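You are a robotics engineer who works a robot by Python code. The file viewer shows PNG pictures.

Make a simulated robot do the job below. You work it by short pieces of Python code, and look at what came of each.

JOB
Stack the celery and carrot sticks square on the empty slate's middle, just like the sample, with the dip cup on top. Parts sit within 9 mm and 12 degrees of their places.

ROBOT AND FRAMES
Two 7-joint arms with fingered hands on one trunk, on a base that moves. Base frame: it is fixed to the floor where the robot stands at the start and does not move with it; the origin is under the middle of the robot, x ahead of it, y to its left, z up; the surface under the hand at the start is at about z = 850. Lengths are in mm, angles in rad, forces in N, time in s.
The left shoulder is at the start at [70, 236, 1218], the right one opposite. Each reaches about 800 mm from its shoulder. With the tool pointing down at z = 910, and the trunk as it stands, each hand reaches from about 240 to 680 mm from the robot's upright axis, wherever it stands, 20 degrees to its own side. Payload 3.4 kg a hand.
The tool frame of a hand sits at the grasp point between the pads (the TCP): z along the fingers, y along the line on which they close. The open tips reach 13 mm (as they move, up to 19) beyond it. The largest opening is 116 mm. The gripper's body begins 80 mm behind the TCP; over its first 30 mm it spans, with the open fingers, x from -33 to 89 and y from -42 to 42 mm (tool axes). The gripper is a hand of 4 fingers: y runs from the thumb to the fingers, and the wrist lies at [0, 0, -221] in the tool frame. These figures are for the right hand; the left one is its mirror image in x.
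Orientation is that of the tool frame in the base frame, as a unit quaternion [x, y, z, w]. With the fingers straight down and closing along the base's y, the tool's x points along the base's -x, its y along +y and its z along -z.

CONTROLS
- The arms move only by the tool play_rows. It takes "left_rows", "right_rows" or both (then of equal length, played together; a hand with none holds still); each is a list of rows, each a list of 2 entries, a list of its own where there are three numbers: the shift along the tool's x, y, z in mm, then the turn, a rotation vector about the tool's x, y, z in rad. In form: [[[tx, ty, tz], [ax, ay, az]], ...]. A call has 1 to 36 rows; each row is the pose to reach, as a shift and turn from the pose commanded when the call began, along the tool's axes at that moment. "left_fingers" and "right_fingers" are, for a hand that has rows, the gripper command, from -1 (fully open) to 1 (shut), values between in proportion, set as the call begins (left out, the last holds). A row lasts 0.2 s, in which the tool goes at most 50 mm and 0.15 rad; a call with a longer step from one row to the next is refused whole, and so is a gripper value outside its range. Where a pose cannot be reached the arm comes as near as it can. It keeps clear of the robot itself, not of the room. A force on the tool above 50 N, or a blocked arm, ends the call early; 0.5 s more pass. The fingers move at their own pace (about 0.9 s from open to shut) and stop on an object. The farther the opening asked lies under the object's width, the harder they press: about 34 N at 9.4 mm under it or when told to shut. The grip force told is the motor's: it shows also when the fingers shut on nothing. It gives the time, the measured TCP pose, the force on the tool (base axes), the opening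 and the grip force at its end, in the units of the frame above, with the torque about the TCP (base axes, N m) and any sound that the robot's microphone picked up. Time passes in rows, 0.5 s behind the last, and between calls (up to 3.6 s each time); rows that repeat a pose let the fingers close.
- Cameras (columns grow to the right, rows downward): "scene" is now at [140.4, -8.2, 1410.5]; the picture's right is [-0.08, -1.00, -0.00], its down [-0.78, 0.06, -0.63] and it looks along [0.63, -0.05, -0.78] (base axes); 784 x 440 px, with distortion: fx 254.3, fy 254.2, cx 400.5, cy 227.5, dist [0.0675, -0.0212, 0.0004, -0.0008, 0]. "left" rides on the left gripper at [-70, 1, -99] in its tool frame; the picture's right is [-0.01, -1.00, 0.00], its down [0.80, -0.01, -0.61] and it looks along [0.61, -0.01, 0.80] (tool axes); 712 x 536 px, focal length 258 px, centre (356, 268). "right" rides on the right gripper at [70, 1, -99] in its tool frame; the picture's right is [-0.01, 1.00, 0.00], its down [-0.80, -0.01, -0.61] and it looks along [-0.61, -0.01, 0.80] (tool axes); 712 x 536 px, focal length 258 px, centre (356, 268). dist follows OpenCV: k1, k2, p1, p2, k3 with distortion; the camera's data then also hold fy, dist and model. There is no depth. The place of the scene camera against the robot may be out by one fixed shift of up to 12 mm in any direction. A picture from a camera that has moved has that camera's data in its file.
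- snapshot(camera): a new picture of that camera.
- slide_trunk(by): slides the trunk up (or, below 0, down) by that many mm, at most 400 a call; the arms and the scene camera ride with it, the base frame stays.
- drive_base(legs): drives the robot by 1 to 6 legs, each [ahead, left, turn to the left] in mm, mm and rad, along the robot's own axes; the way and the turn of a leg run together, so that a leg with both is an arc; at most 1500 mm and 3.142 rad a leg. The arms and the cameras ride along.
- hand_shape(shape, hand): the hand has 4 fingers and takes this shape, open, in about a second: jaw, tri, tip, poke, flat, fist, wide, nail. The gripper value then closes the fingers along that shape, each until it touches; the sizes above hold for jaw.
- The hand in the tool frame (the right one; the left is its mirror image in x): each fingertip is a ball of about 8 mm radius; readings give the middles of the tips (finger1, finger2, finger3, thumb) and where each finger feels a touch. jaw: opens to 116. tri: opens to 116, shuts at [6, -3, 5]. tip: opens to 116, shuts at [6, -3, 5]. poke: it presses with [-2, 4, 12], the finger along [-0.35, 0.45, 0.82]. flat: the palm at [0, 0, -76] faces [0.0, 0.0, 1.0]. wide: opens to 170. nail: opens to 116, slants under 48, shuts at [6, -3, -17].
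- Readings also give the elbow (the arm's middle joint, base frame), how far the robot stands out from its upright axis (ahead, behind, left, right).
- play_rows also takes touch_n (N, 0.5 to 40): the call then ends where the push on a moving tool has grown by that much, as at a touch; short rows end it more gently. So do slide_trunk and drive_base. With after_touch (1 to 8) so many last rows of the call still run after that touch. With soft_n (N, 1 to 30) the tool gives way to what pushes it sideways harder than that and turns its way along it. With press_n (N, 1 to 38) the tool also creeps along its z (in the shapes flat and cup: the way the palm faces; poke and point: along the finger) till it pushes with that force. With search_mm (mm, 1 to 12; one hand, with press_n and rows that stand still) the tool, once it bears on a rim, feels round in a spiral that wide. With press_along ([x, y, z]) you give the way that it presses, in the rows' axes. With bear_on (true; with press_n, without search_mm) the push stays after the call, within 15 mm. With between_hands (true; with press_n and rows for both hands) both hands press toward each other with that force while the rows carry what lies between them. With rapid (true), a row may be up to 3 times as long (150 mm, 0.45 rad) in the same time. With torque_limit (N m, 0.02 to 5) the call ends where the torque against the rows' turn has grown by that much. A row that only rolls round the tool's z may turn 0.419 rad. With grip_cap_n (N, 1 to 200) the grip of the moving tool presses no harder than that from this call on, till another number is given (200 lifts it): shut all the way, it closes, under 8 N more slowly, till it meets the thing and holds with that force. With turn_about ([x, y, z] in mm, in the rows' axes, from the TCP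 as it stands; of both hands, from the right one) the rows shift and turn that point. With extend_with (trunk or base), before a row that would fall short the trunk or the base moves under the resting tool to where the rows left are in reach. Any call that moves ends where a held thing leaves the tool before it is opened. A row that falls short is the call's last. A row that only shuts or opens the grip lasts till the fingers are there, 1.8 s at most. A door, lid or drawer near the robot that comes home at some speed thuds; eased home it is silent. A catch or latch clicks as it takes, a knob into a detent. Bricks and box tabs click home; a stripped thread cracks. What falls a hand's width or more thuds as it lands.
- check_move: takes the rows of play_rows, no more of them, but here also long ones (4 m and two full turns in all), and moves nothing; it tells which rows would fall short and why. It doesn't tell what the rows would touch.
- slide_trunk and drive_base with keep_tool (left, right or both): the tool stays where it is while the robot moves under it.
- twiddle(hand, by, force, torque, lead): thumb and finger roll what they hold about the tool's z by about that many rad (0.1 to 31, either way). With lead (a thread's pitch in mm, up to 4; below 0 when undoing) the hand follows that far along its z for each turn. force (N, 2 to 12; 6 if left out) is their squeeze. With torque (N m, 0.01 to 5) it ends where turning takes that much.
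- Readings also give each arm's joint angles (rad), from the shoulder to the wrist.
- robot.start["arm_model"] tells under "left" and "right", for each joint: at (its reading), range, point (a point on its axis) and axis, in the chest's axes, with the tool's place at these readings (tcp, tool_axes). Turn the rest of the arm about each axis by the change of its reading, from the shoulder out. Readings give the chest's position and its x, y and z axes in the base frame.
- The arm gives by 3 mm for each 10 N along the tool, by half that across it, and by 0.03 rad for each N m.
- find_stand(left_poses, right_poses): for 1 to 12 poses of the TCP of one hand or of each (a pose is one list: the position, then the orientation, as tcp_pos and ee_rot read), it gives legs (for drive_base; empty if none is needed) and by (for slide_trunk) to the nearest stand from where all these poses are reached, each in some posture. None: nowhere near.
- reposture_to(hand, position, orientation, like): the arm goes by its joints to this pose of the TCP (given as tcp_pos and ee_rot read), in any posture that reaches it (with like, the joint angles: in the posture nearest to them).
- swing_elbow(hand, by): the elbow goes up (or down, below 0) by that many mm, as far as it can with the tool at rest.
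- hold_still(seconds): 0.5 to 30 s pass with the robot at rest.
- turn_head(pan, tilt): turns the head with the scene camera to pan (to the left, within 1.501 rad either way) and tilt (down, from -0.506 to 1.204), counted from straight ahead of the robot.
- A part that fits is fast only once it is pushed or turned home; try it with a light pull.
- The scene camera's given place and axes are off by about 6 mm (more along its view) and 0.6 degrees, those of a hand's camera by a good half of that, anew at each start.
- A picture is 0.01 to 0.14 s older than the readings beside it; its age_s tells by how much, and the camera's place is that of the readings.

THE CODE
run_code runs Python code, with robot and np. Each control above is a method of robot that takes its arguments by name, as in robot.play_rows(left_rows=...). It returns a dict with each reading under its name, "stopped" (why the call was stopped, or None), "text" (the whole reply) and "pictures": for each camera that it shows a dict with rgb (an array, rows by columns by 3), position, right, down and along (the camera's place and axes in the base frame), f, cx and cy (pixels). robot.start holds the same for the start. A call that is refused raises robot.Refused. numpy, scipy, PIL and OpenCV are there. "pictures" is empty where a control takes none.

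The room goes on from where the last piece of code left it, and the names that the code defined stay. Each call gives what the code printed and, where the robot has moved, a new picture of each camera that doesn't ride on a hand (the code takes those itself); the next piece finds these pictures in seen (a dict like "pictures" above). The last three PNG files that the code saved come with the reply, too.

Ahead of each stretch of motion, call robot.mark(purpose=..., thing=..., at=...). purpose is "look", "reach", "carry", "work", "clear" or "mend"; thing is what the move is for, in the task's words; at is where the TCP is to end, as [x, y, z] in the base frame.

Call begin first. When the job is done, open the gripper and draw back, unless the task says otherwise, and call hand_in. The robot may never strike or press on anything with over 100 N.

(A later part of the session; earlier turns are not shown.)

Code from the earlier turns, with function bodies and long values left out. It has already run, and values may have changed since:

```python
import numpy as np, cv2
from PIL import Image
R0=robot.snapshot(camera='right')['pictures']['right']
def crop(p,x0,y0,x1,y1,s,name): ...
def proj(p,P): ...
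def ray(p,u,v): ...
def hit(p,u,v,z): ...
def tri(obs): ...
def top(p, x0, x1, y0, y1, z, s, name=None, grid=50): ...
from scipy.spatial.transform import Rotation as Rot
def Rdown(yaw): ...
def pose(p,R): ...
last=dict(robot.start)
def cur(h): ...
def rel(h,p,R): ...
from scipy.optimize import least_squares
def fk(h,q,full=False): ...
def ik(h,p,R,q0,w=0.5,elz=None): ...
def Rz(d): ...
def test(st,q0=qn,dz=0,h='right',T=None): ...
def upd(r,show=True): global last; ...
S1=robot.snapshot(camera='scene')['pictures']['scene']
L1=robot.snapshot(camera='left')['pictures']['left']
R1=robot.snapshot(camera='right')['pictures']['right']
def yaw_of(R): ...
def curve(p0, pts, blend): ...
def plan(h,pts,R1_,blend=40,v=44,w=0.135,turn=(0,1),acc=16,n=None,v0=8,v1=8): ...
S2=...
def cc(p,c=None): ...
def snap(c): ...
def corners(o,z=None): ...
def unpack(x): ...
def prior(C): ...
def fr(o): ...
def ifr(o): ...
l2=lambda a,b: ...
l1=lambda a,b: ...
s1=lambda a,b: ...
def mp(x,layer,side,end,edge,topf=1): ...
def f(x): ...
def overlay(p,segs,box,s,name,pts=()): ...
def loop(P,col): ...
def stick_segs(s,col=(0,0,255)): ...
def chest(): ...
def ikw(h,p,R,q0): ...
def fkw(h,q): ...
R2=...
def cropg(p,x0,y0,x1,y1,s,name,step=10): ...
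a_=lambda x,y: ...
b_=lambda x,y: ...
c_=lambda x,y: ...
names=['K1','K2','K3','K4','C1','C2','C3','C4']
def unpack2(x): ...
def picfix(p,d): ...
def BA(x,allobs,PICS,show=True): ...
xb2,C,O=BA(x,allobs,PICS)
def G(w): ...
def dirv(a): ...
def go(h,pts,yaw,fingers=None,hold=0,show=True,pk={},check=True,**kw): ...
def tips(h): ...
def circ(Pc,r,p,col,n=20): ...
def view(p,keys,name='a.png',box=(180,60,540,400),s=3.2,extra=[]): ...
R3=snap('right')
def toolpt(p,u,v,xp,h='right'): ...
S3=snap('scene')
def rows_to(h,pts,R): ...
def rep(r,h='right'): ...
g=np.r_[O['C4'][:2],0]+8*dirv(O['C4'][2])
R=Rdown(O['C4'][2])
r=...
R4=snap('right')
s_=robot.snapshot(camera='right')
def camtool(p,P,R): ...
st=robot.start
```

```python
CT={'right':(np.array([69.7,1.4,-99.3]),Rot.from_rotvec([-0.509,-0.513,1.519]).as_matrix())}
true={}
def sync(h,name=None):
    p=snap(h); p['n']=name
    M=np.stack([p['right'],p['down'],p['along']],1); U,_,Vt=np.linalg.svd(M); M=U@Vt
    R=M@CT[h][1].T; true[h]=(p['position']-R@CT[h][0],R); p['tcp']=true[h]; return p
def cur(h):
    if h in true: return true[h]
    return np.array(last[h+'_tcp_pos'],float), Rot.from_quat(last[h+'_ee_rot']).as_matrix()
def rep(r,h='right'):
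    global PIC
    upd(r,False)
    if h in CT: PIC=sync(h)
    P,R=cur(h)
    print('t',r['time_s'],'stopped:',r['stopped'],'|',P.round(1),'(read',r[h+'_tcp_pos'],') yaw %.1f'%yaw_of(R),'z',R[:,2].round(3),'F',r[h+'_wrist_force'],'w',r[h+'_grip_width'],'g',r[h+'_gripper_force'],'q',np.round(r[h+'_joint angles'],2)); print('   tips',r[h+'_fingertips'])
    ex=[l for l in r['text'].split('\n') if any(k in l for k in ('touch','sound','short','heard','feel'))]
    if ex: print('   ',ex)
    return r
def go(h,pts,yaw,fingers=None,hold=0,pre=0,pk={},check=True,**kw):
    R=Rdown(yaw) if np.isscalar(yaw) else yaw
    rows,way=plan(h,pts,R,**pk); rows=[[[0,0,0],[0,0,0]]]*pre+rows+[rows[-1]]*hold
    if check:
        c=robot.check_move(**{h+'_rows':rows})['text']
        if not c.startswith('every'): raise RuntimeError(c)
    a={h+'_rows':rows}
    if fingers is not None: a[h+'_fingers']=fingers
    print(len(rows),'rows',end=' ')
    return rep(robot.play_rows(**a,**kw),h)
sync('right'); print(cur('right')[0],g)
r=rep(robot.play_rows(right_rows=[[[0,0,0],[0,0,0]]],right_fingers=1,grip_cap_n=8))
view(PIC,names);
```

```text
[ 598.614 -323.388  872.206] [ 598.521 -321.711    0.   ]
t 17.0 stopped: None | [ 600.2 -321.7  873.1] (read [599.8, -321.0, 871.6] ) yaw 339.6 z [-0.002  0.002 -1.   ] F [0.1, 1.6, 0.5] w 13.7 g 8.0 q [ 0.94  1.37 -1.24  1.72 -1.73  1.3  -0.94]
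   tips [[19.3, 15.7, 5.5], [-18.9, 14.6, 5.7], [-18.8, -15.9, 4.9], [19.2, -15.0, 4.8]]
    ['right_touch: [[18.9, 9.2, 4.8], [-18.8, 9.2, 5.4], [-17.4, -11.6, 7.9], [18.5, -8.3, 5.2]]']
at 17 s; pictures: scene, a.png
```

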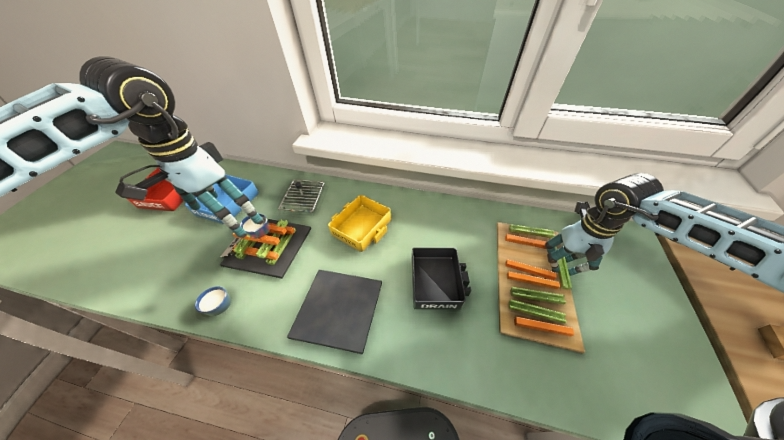

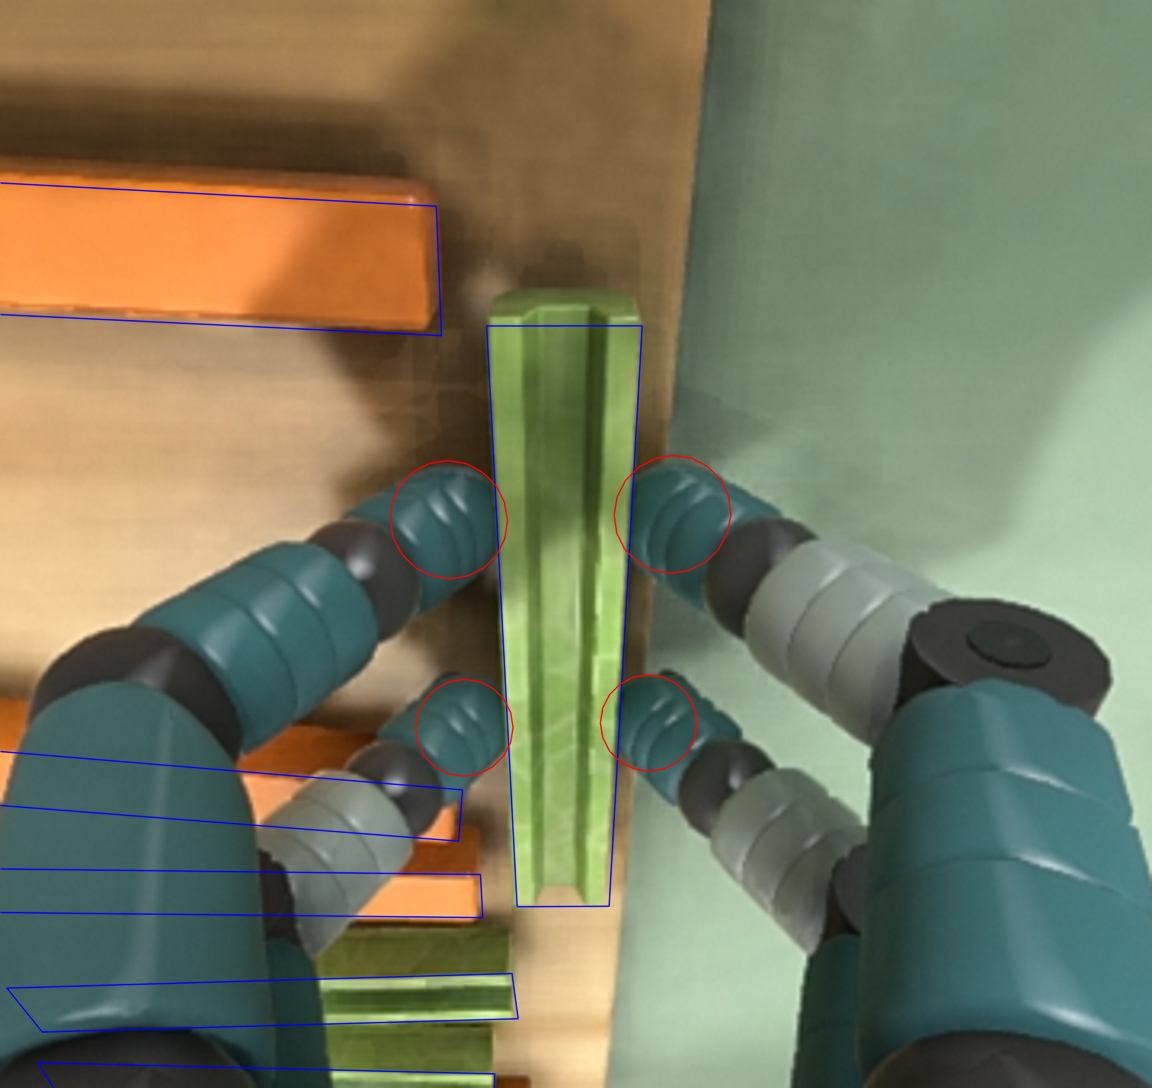

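```python
print('bin rim',tri([(cc(L1),520,58),(cc(S1),412,248),(cc(R1),522,230)][:2]),tri([(cc(L1),623,71),(cc(S1),456,248),(cc(R1),428,231)]))
def sync(h,name=None):
    p=snap(h); p['n']=name
    M=np.stack([p['right'],p['down'],p['along']],1); U,_,Vt=np.linalg.svd(M); M=U@Vt
    R=M@CT[h][1].T; Pc=p['position']-R@CT[h][0]; P=(Pc+np.array(last[h+'_tcp_pos']))/2
    p['position']=P+R@CT[h][0]; true[h]=(P,R); p['tcp']=true[h]; return p
PIC=sync('right')
def slot(layer,side,d=None):
    d={1:40,2:40,3:28,4:16}[layer] if d is None else d
    o=O['slate']; a=o[2]
    return (np.r_[o[:2],0]+side*d*dirv(a+90),a) if layer%2 else (np.r_[o[:2],0]+side*d*dirv(a),a+270)
c,a=slot(1,1); T=c+8.5*dirv(a)
P=cur('right')[0]
robot.mark(purpose='carry',thing='celery stick',at=[T[0],T[1],871])
go('right',[[P[0],P[1],955],[T[0],T[1],955],[T[0],T[1],900]],a,pk=dict(blend=55,v=45,turn=(0.1,0.9)))
R5=PIC;R5['n']='R5'; view(R5,['slate'],box=(100,0,712,400),s=2.2);
```

```text
bin rim (array([678.919,  32.221, 897.167]), [array([-1.9,  1. ]), array([ 0.4, -0.4])]) (array([664.254, -72.996, 893.879]), [array([ 2.8, -1.5]), array([-0.5, -0.2]), array([ 0. , -1.4])])
17 rows t 21.7 stopped: None | [600.7 252.6 897.1] (read [600.8, 252.4, 896.0] ) yaw 339.5 z [ 0.003 -0.001 -1.   ] F [-0.2, -0.2, -0.2] w 13.8 g 8.0 q [ 1.17 -0.21 -1.47  1.24 -2.01  1.61  0.13]
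   tips [[18.9, 14.7, 3.3], [-19.0, 13.6, 3.6], [-18.2, -13.8, 3.7], [19.1, -14.4, 4.1]]
    ['right_touch: [[18.9, 9.6, 3.9], [-19.2, 9.2, 4.1], [-18.8, -8.9, 3.8], [19.3, -8.3, 3.8]]']
at 22 s; pictures: scene, a.png
```

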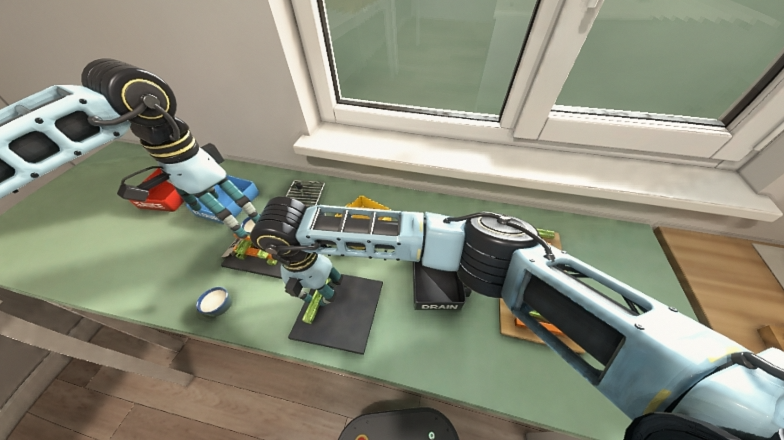

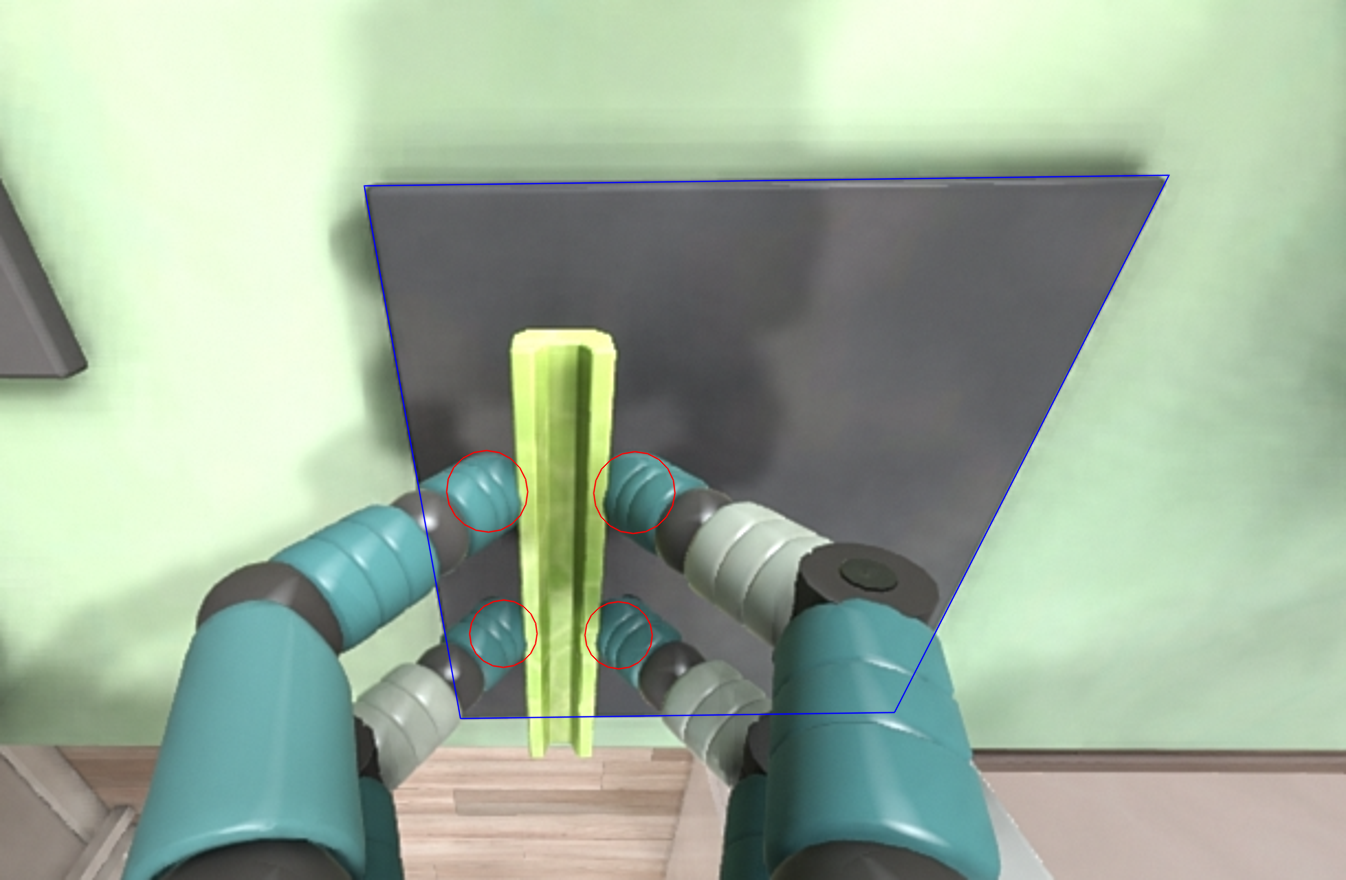

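```python
def down(h,T,yaw,zt,touch=2.0,slow=4,past=3.5):
    P=cur(h)[0]; R=Rdown(yaw) if np.isscalar(yaw) else yaw; R0_=cur(h)[1]
    z0=P[2]; n=max(1,int(np.ceil((z0-zt-slow)/5)))
    rv=Rot.from_matrix(R0_.T@R).as_rotvec(); rows=[]
    for i in range(1,n+1):
        f=min(1,i/max(1,0.7*n)); p=np.r_[P[:2]+(np.array(T[:2])-P[:2])*f, z0+(zt+slow-z0)*i/n]
        rows.append(rel(h,p,R0_@Rot.from_rotvec(rv*f).as_matrix()))
    for z in np.arange(zt+slow-1.25,zt-past-0.01,-1.25): rows.append(rel(h,[T[0],T[1],z],R))
    return rep(robot.play_rows(**{h+'_rows':rows},touch_n=touch),h)
r=down('right',T,a,870.5)
def slotbox(layer,side,z,d=None):
    c,a=slot(layer,side,d); return [c[0],c[1],a,110,18 if layer%2 else 13.3,z]
view(PIC,['slate',slotbox(1,1,871.2)],box=(100,0,712,400),s=2.2);
```

```text
t 23.9 stopped: stopped in row 8 (right hand): the force on the tool changed by as much as was asked; the commanded pose now lies on the row's line, as far along as the tool got | [596.9 251.1 873.5] (read [596.5, 251.7, 873.7] ) yaw 339.5 z [ 0.003 -0.    -1.   ] F [-0.5, -0.5, 0.0] w 13.8 g 7.9 q [ 1.13 -0.21 -1.51  1.22 -2.03  1.56  0.13]
   tips [[18.9, 14.7, 3.3], [-19.0, 13.6, 3.6], [-18.2, -13.8, 3.7], [19.1, -14.4, 4.1]]
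    ['right_touch: [[19.0, 8.9, 4.1], [-18.6, 8.8, 3.6], [-19.7, -8.7, 3.9], [18.9, -8.6, 3.6]]']
at 24 s; pictures: scene, a.png
```

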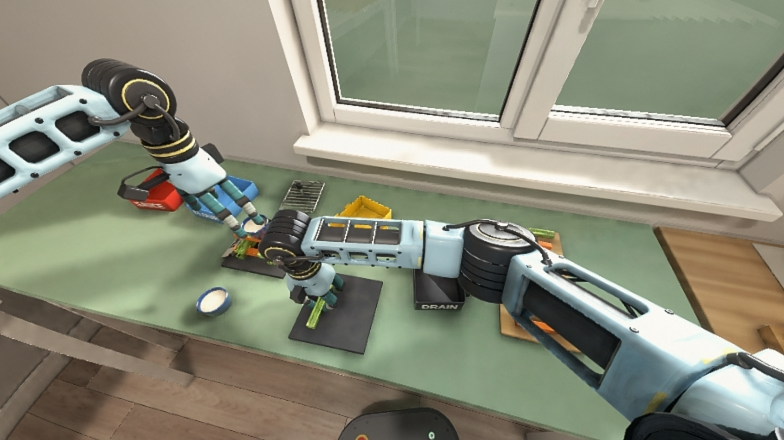

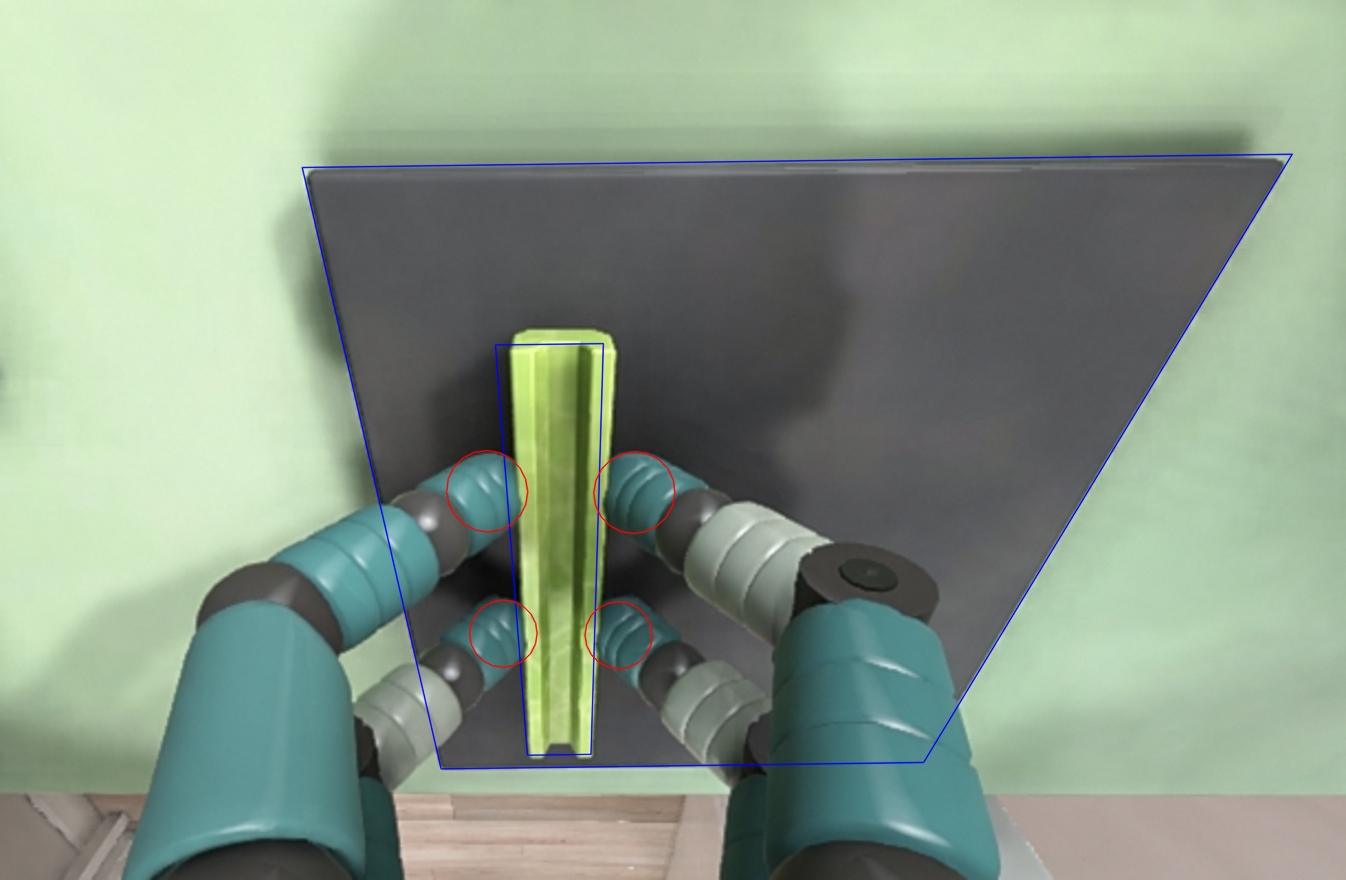

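```python
Lp=snap('left'); R6=PIC
view(Lp,['slate',slotbox(1,1,871.2)],box=(0,0,260,260),s=4.5,name='a.png');
cropg(R6,310,130,400,360,6,'b.png')
```

```text
at 24 s; pictures: a.png, b.png
```

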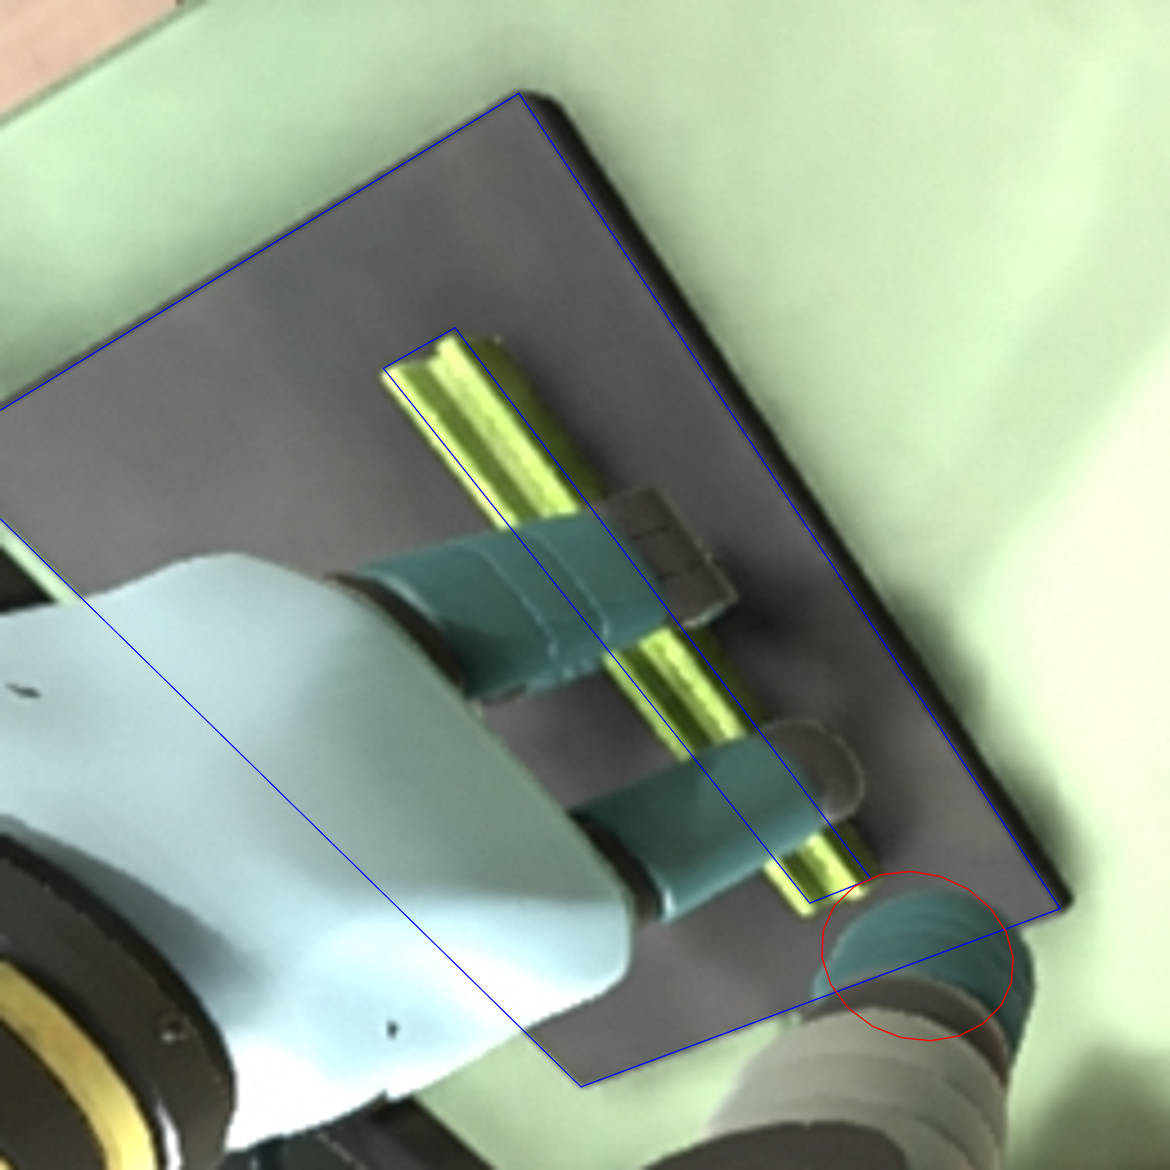

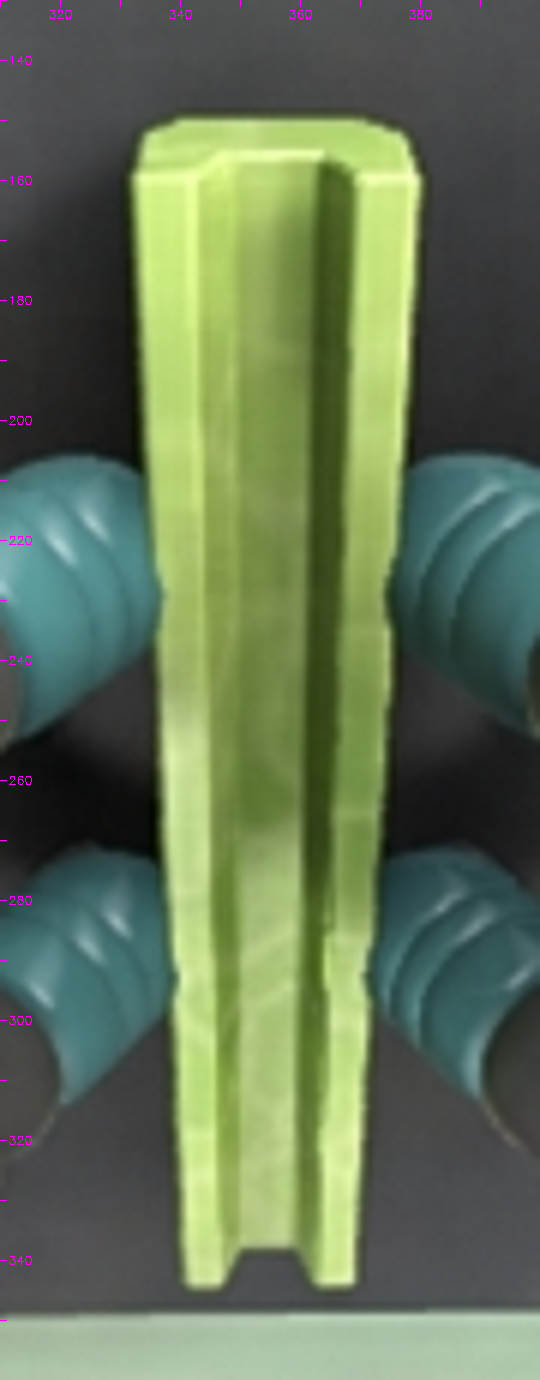

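```python
def gap(n,m,s):
    a,b=O[n],O[m]; p=np.r_[a[:2],0]+s*dirv(a[2]); nb=dirv(b[2]+90)
    return abs((p-np.r_[b[:2],0])@nb)-a[4]/2-b[4]/2
for n,m in [('K1','C1'),('C1','C2'),('C2','K2'),('K2','K3'),('K4','C3')]: print(n,m,[round(gap(n,m,s),1) for s in (-50,-38,-19,0,19,38,50)])
X,_=tri([(cc(S2),292,146),(cc(R1),624,400)]); print(X, X@dirv(-21.5))
A=X; B=X-1000*dirv(68.5)
def poly(A,B,col,n=30): return [(A+(B-A)*i/n,A+(B-A)*(i+1)/n,col) for i in range(n)]
overlay(S2,poly(A,B,(255,0,0)),(280,110,784,260),3,'a.png');overlay(R1,poly(A,B,(255,0,0)),(0,220,712,450),2,'b.png');
print('u of C3',np.r_[O['C3'][:2],0]@dirv(-21.5))
```

```text
K1 C1 [np.float64(9.0), np.float64(10.0), np.float64(11.6), np.float64(13.2), np.float64(14.8), np.float64(16.4), np.float64(17.4)]
C1 C2 [np.float64(24.4), np.float64(23.2), np.float64(21.2), np.float64(19.3), np.float64(17.3), np.float64(15.4), np.float64(14.2)]
C2 K2 [np.float64(18.8), np.float64(19.6), np.float64(20.9), np.float64(22.2), np.float64(23.4), np.float64(24.7), np.float64(25.5)]
K2 K3 [np.float64(9.5), np.float64(10.7), np.float64(12.6), np.float64(14.5), np.float64(16.3), np.float64(18.2), np.float64(19.4)]
K4 C3 [np.float64(24.1), np.float64(23.5), np.float64(22.7), np.float64(21.8), np.float64(20.9), np.float64(20.1), np.float64(19.6)]
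[1035.321  325.723  971.256] 843.9033484673922
u of C3 766.5605537749274
at 24 s; pictures: a.png, b.png
```

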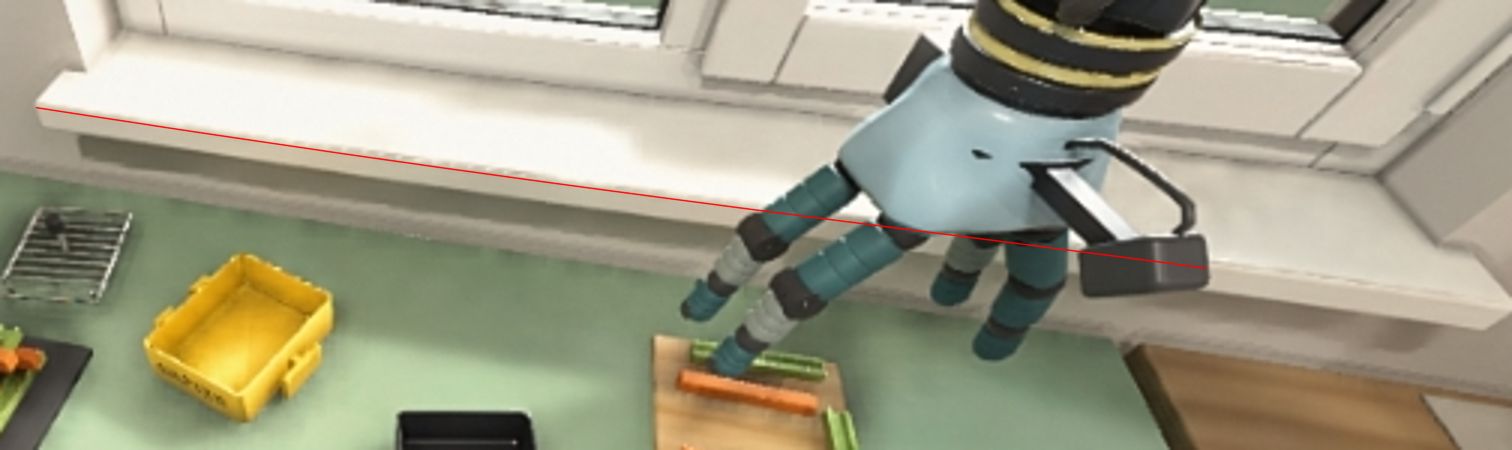

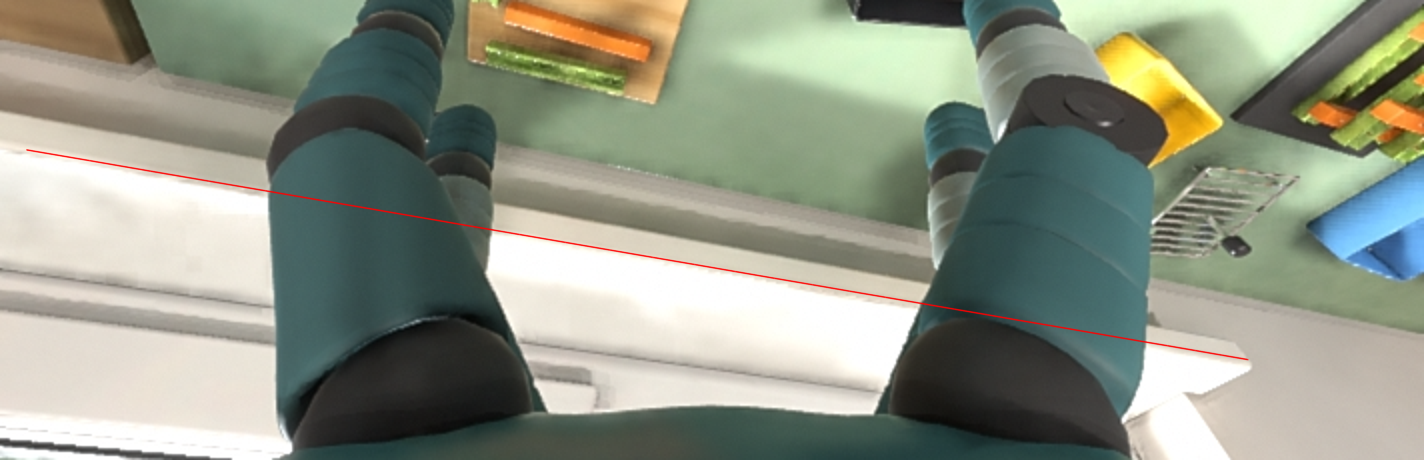

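```python
U=dirv(-21.5)
def release(w,h='right',up=22):
    P,R=cur(h)
    robot.mark(purpose='clear',thing=held,at=[P[0],P[1],P[2]+up])
    return rep(robot.play_rows(**{h+'_rows':[[[0,0,0],[0,0,0]]],h+'_fingers':G(w)}),h)
held='celery stick'
release(26)
view(PIC,['slate',slotbox(1,1,871.2)],box=(100,0,712,400),s=2,name='b.png');
P=cur('right')[0]
o=O['C3']; g=np.r_[o[:2],0]-4*dirv(o[2])+3*dirv(o[2]-90)
robot.mark(purpose='reach',thing='celery stick',at=[g[0],g[1],873])
go('right',[[P[0],P[1],950],g-45*U+[0,0,950],g-3*U+[0,0,896]],o[2]+180,pk=dict(blend=[50,45],v=45,turn=(0.1,0.85),v1=5,acc=14))
view(PIC,names);
```

```text
t 25.4 stopped: None | [597.9 250.2 873.9] (read [596.9, 249.1, 874.2] ) yaw 339.4 z [ 0.002 -0.001 -1.   ] F [-0.8, -0.8, 0.7] w 27.2 g 0.0 q [ 1.13 -0.2  -1.51  1.22 -2.03  1.56  0.13]
   tips [[19.1, 21.1, 3.8], [-18.5, 21.0, 4.7], [-19.4, -22.3, 4.3], [19.5, -20.8, 3.9]]
    ['right_touch: [-, -, -, [15.6, -22.7, 14.0]]']
18 rows t 30.2 stopped: None | [ 705.3 -304.5  895.2] (read [704.9, -302.2, 895.2] ) yaw 249.3 z [-0.    -0.001 -1.   ] F [-0.5, 0.3, -0.6] w 27.6 g 0.1 q [ 1.01  0.96 -1.05  1.28 -1.88  1.52  0.53]
   tips [[19.1, 21.1, 3.8], [-18.5, 21.0, 4.7], [-19.4, -22.3, 4.3], [19.5, -20.8, 3.9]]
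at 30 s; pictures: scene, b.png, a.png
```

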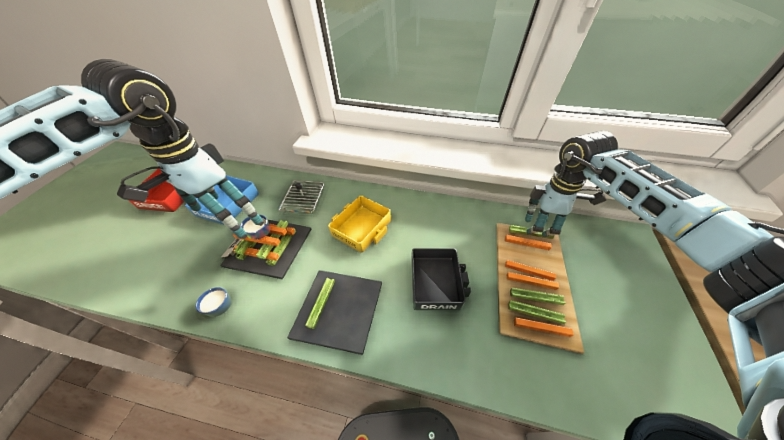

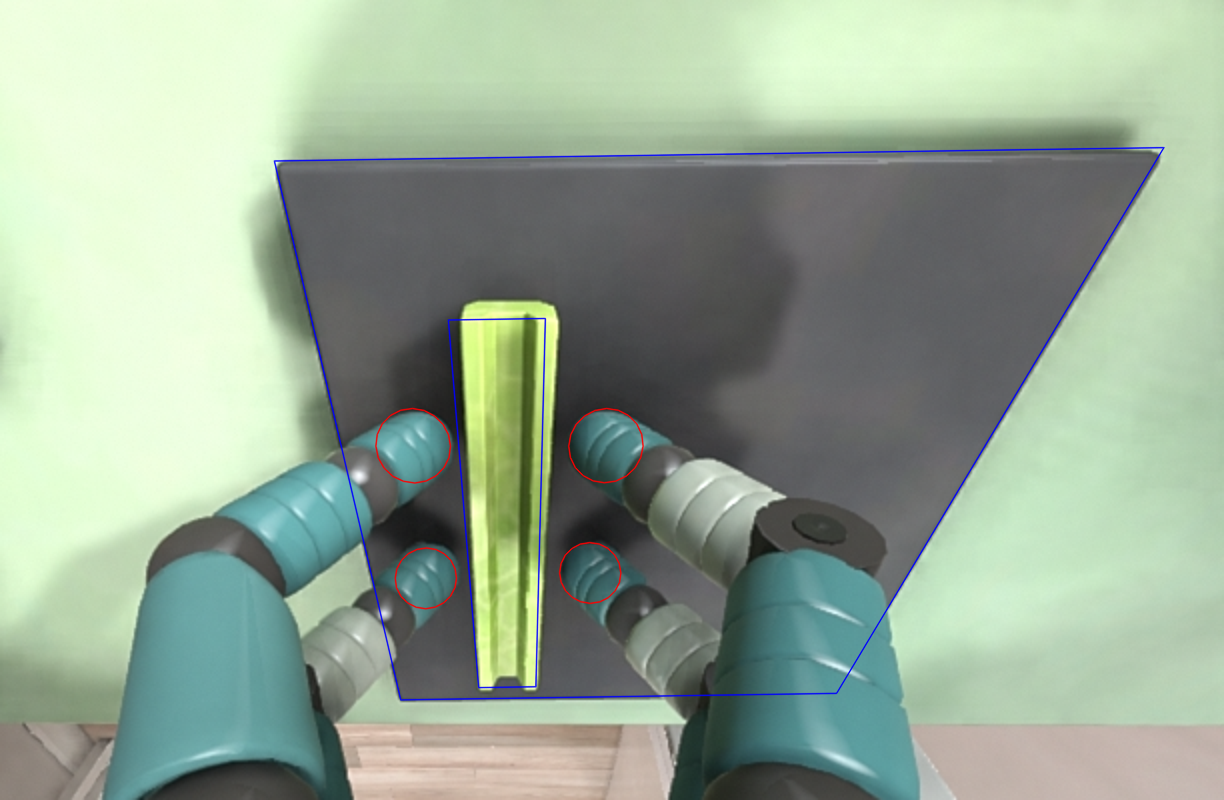

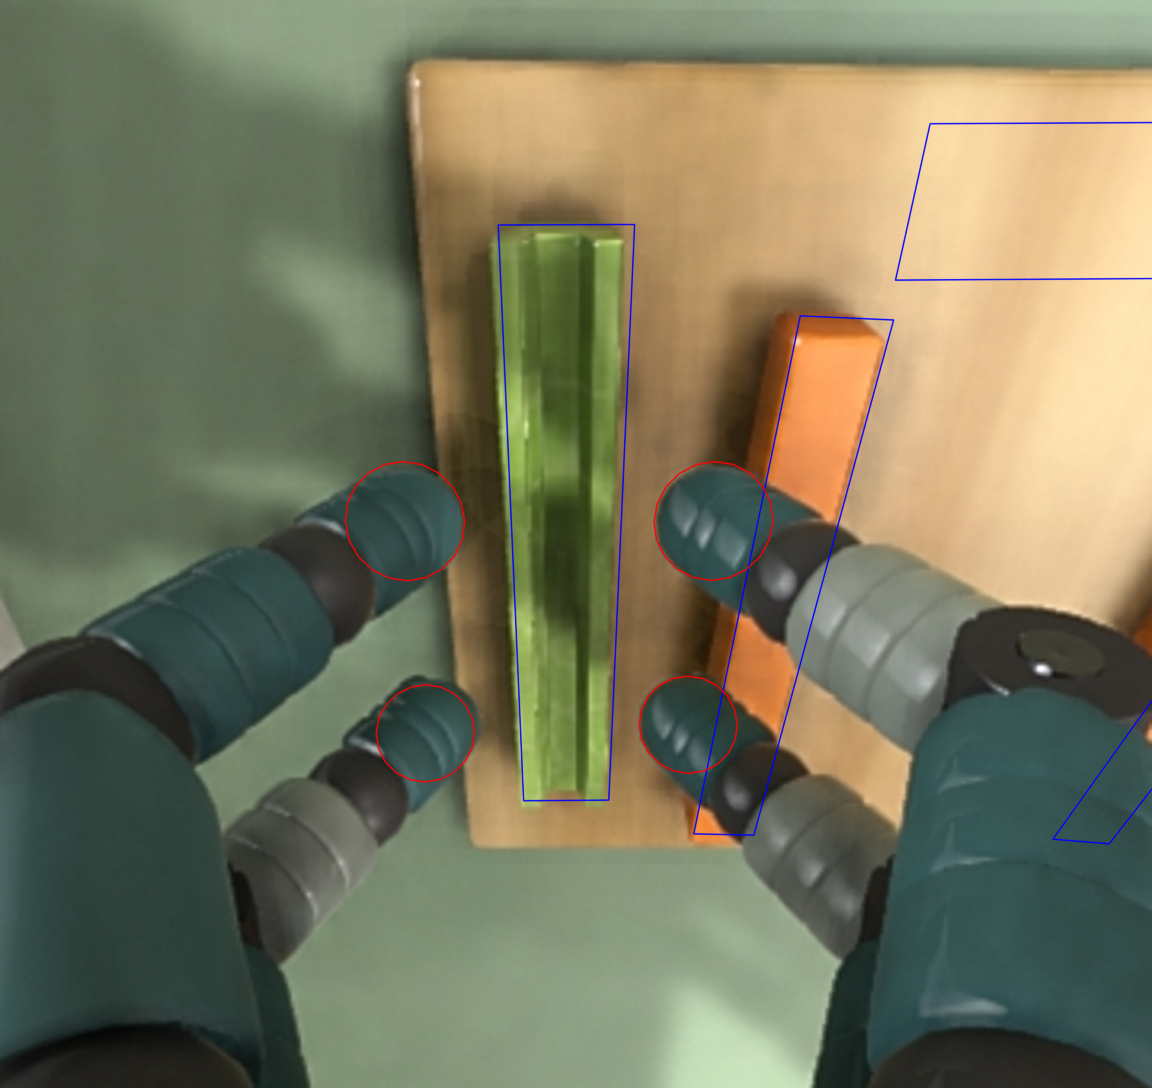

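```python
def fit(p,o,pix,box=(180,60),s=3.2,freez=True,zs=1.0):
    # pix: {corner index:(x,y) in the zoomed view}
    q=cc(p); o=np.array(o,float)
    def mk(x): return np.r_[x[:3],o[3],o[4],x[3]]
    def f(x): return np.concatenate([proj(q,corners(mk(x))[i])-(np.array(uv)/s+box[:2]) for i,uv in pix.items()]+[[(x[3]-o[5])/zs*(0.5 if freez else 100)]])
    r=least_squares(f,np.r_[o[:3],o[5]]); print('fit',mk(r.x),'shift',(mk(r.x)-o)[[0,1,2,5]],'res',f(r.x).round(1)); return mk(r.x)
O['C3']=fit(PIC,O['C3'],{2:(493,240),3:(624,239),1:(522,807),0:(606,805)})
O['K4']=fit(PIC,O['K4'],{2:(787,337),3:(884,339),1:(692,841)})
print([round(gap('C3','K4',s),1) for s in (-23,15)], cur('right')[0])
```

```text
fit [ 706.445 -300.195   69.321  109.539   18.132  870.043] shift [ 1.368  1.427  0.314 -0.194] res [-0.6  0.1  0.6  0.  -0.1 -0.3  0.1  0.1 -0.1]
fit [ 675.808 -274.477   66.946  109.539   13.502  869.36 ] shift [ 1.526  2.396  0.518 -0.161] res [ 0.7 -0.2 -0.8  0.1  0.1  0.3 -0.1]
[np.float64(23.4), np.float64(21.8)] [ 705.305 -304.501  895.21 ]
at 30 s; pictures: none, as the robot has not moved
```

```python
def lower(h,T,yaw,z,touch=3.0,step=5):
    P,R0_=cur(h); R=Rdown(yaw); rv=Rot.from_matrix(R0_.T@R).as_rotvec(); n=max(2,int(np.ceil((P[2]-z-2)/step))); rows=[]
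    for i in range(1,n+1):
        f=min(1,i/max(1,np.floor(0.45*n))); p=np.r_[P[:2]+(np.array(T[:2])-P[:2])*f, P[2]+(z+2-P[2])*i/n]
        rows.append(rel(h,p,R0_@Rot.from_rotvec(rv*f).as_matrix()))
    rows.append(rel(h,[T[0],T[1],z],R))
    return rep(robot.play_rows(**{h+'_rows':rows},touch_n=touch),h)
def shut(h='right',cap=8): return rep(robot.play_rows(**{h+'_rows':[[[0,0,0],[0,0,0]]],h+'_fingers':1},grip_cap_n=cap),h)
o=O['C3']; g=np.r_[o[:2],0]-2*dirv(o[2])+2.5*dirv(o[2]-90)
r=lower('right',g,o[2]+180,872.3)
view(PIC,['C3','K4'],name='b.png');
if cur('right')[0][2]<874:
    shut(); view(PIC,['C3','K4']);
```

```text
t 31.9 stopped: None | [ 708.9 -301.6  874.6] (read [708.4, -300.9, 874.0] ) yaw 249.3 z [-0.001 -0.    -1.   ] F [-0.1, -0.1, -1.0] w 27.6 g 0.1 q [ 0.99  0.93 -1.07  1.23 -1.9   1.48  0.52]
   tips [[19.1, 21.1, 3.8], [-18.5, 21.0, 4.7], [-19.4, -22.3, 4.3], [19.5, -20.8, 3.9]]
at 32 s; pictures: scene, b.png
```

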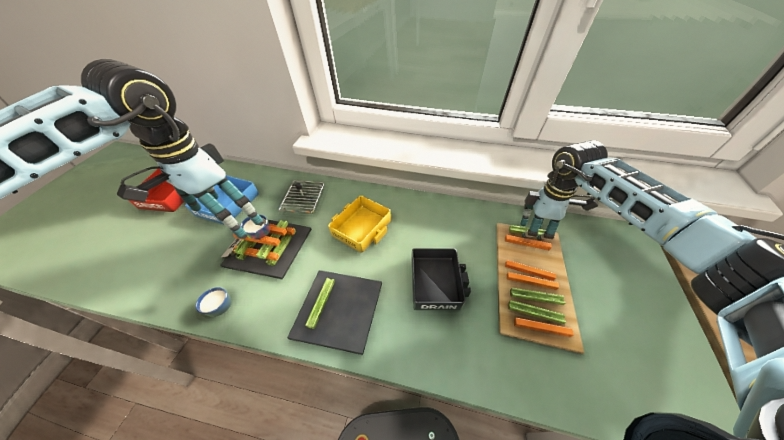

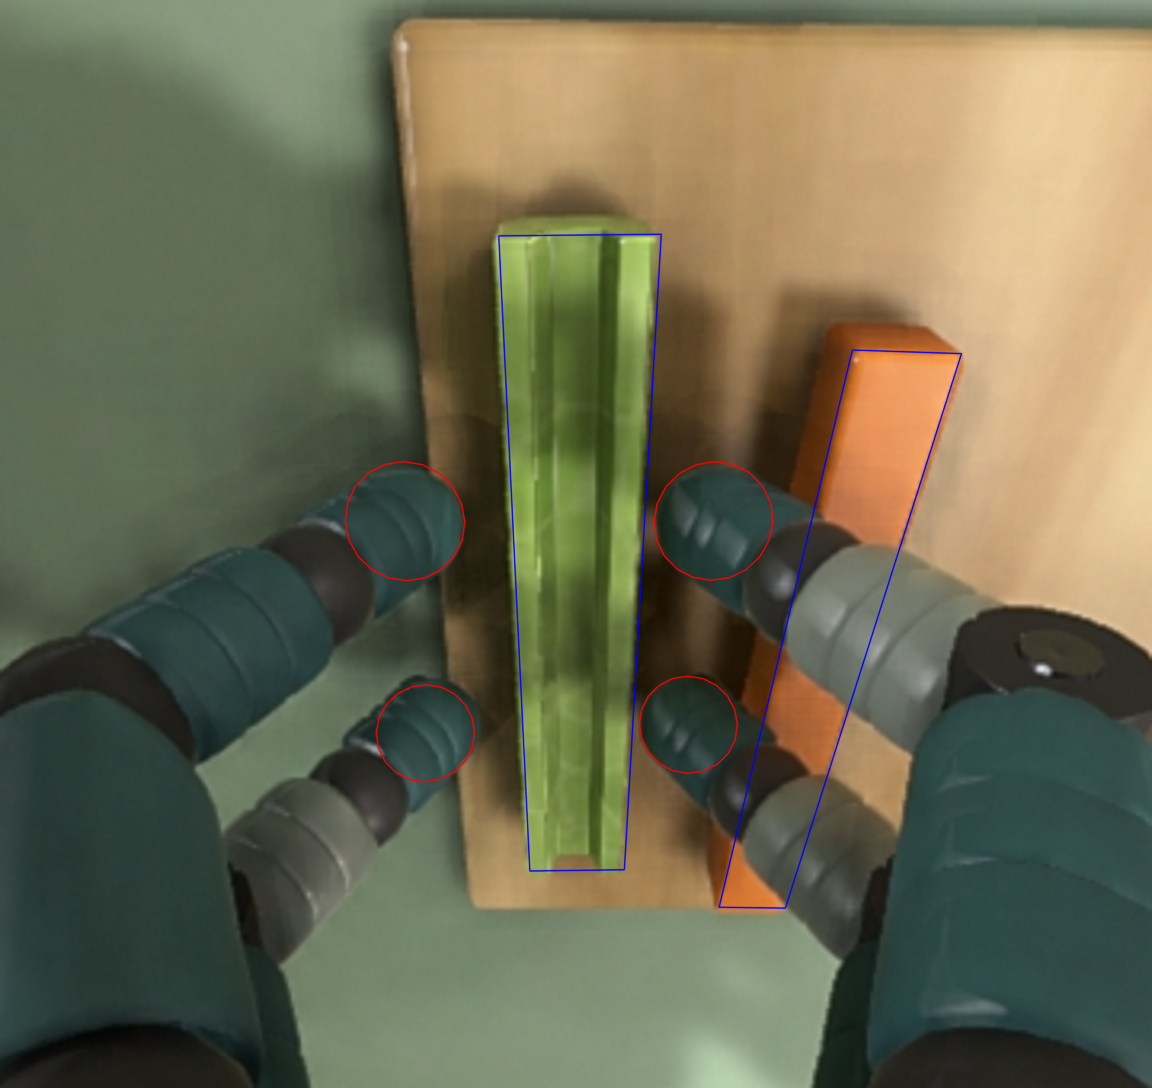

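```python
rep(robot.play_rows(right_rows=[[[0,0.5,2.2],[0,0,0]]],touch_n=3))
shut(); view(PIC,['C3','K4']);
```

```text
t 32.7 stopped: None | [ 707.5 -301.5  872.3] (read [707.7, -300.6, 872.7] ) yaw 249.3 z [ 0. -0. -1.] F [0.1, 0.4, 1.8] w 27.6 g 0.1 q [ 0.99  0.93 -1.07  1.23 -1.9   1.47  0.52]
   tips [[19.1, 21.1, 3.8], [-18.5, 21.0, 4.7], [-19.4, -22.3, 4.3], [19.5, -20.8, 3.9]]
    ['right_touch: [[18.1, 22.3, 13.7], [-20.6, 26.1, 9.4], -, -]']
t 33.8 stopped: None | [ 707.4 -301.3  872.8] (read [707.6, -300.4, 873.2] ) yaw 249.3 z [-0.    -0.001 -1.   ] F [-1.4, 0.0, 2.8] w 18.1 g 7.2 q [ 0.99  0.93 -1.07  1.23 -1.9   1.48  0.52]
   tips [[19.0, 13.2, 4.4], [-19.0, 16.0, 5.6], [-18.8, -16.3, 4.3], [18.9, -18.3, 4.8]]
    ['right_touch: [[17.6, 12.1, 10.6], [-19.8, 9.9, 5.7], [-18.2, -14.9, 11.0], [19.5, -12.4, 5.4]]']
at 34 s; pictures: scene, a.png
```

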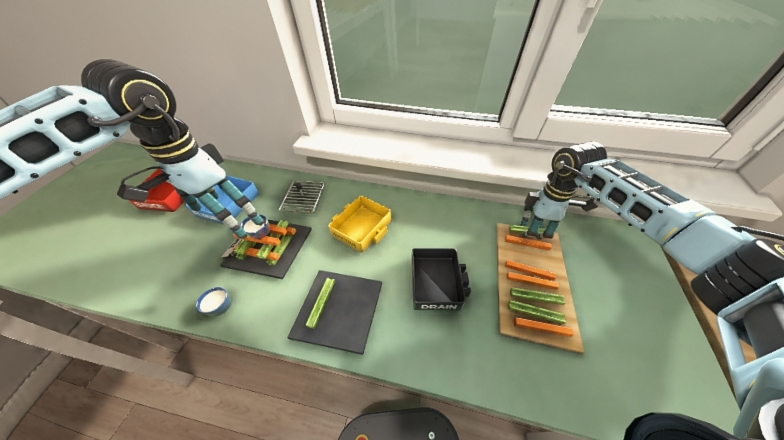

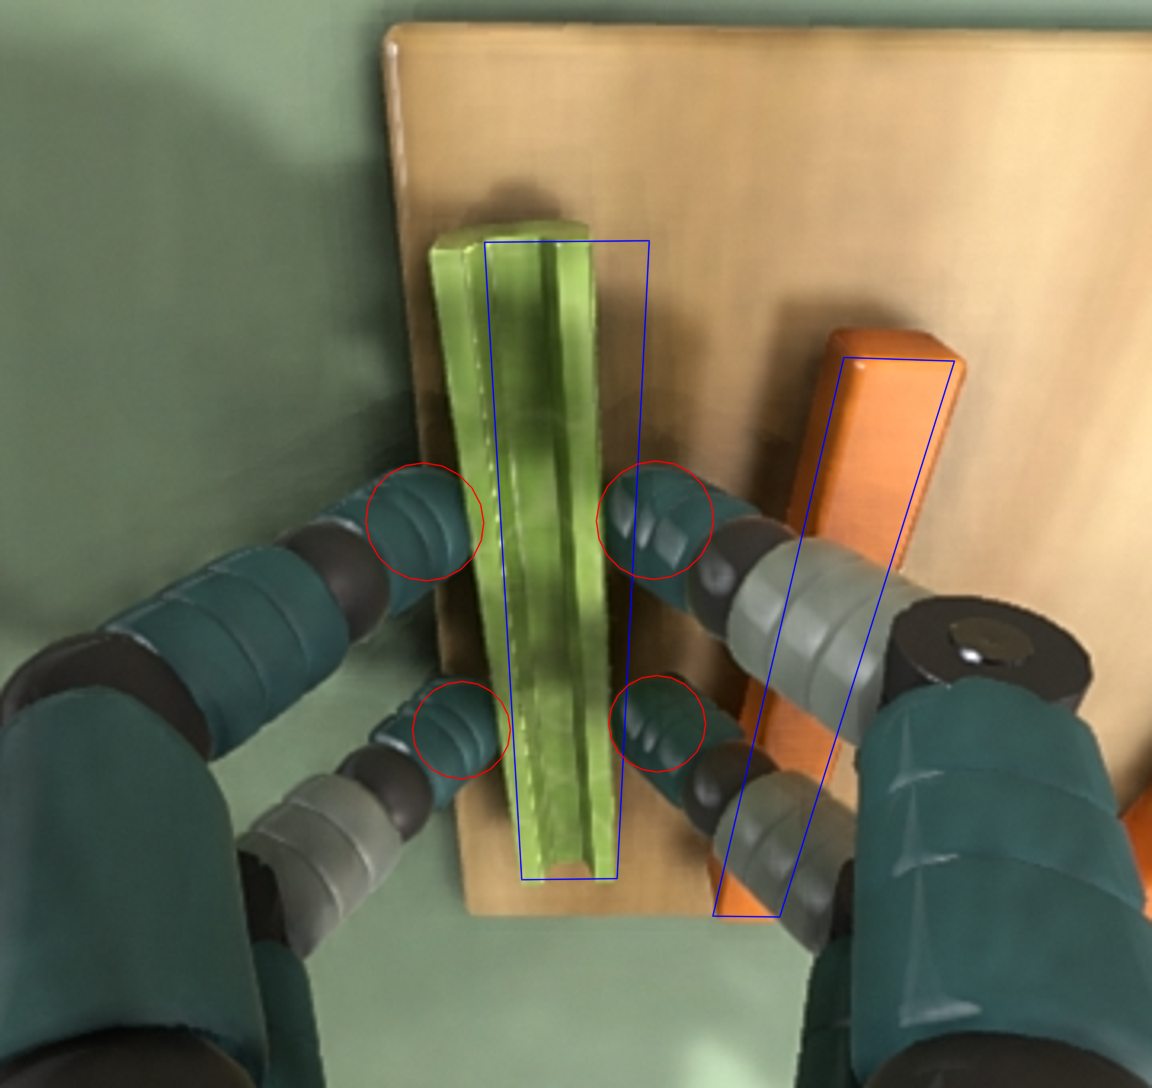

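```python
c,a=slot(1,-1); T=c+2*dirv(a)
P=cur('right')[0]
robot.mark(purpose='carry',thing='celery stick',at=[T[0],T[1],874])
go('right',[P+[0,0,22],np.r_[(P-45*U)[:2],950],[T[0],T[1],950],[T[0],T[1],898]],a,pk=dict(blend=[12,45,48],v=45,turn=(0.14,0.88),v0=5,acc=14))
view(PIC,['slate',slotbox(1,1,872.5)],box=(100,0,600,400),s=2.8);
```

```text
18 rows t 38.7 stopped: None | [564.5 176.6 896.5] (read [564.2, 176.7, 896.9] ) yaw 339.6 z [-0.002  0.002 -1.   ] F [-0.3, 0.2, -0.2] w 16.2 g 7.7 q [ 1.14  0.1  -1.5   1.68 -1.99  1.64  0.26]
   tips [[19.1, 11.9, 4.2], [-19.6, 14.3, 4.7], [-19.1, -15.1, 4.7], [18.7, -17.3, 4.3]]
    ['right_touch: [[18.5, 5.7, 4.4], [-19.2, 8.0, 3.9], [-17.2, -9.1, 5.0], [18.1, -11.3, 4.7]]']
at 39 s; pictures: scene, a.png
```

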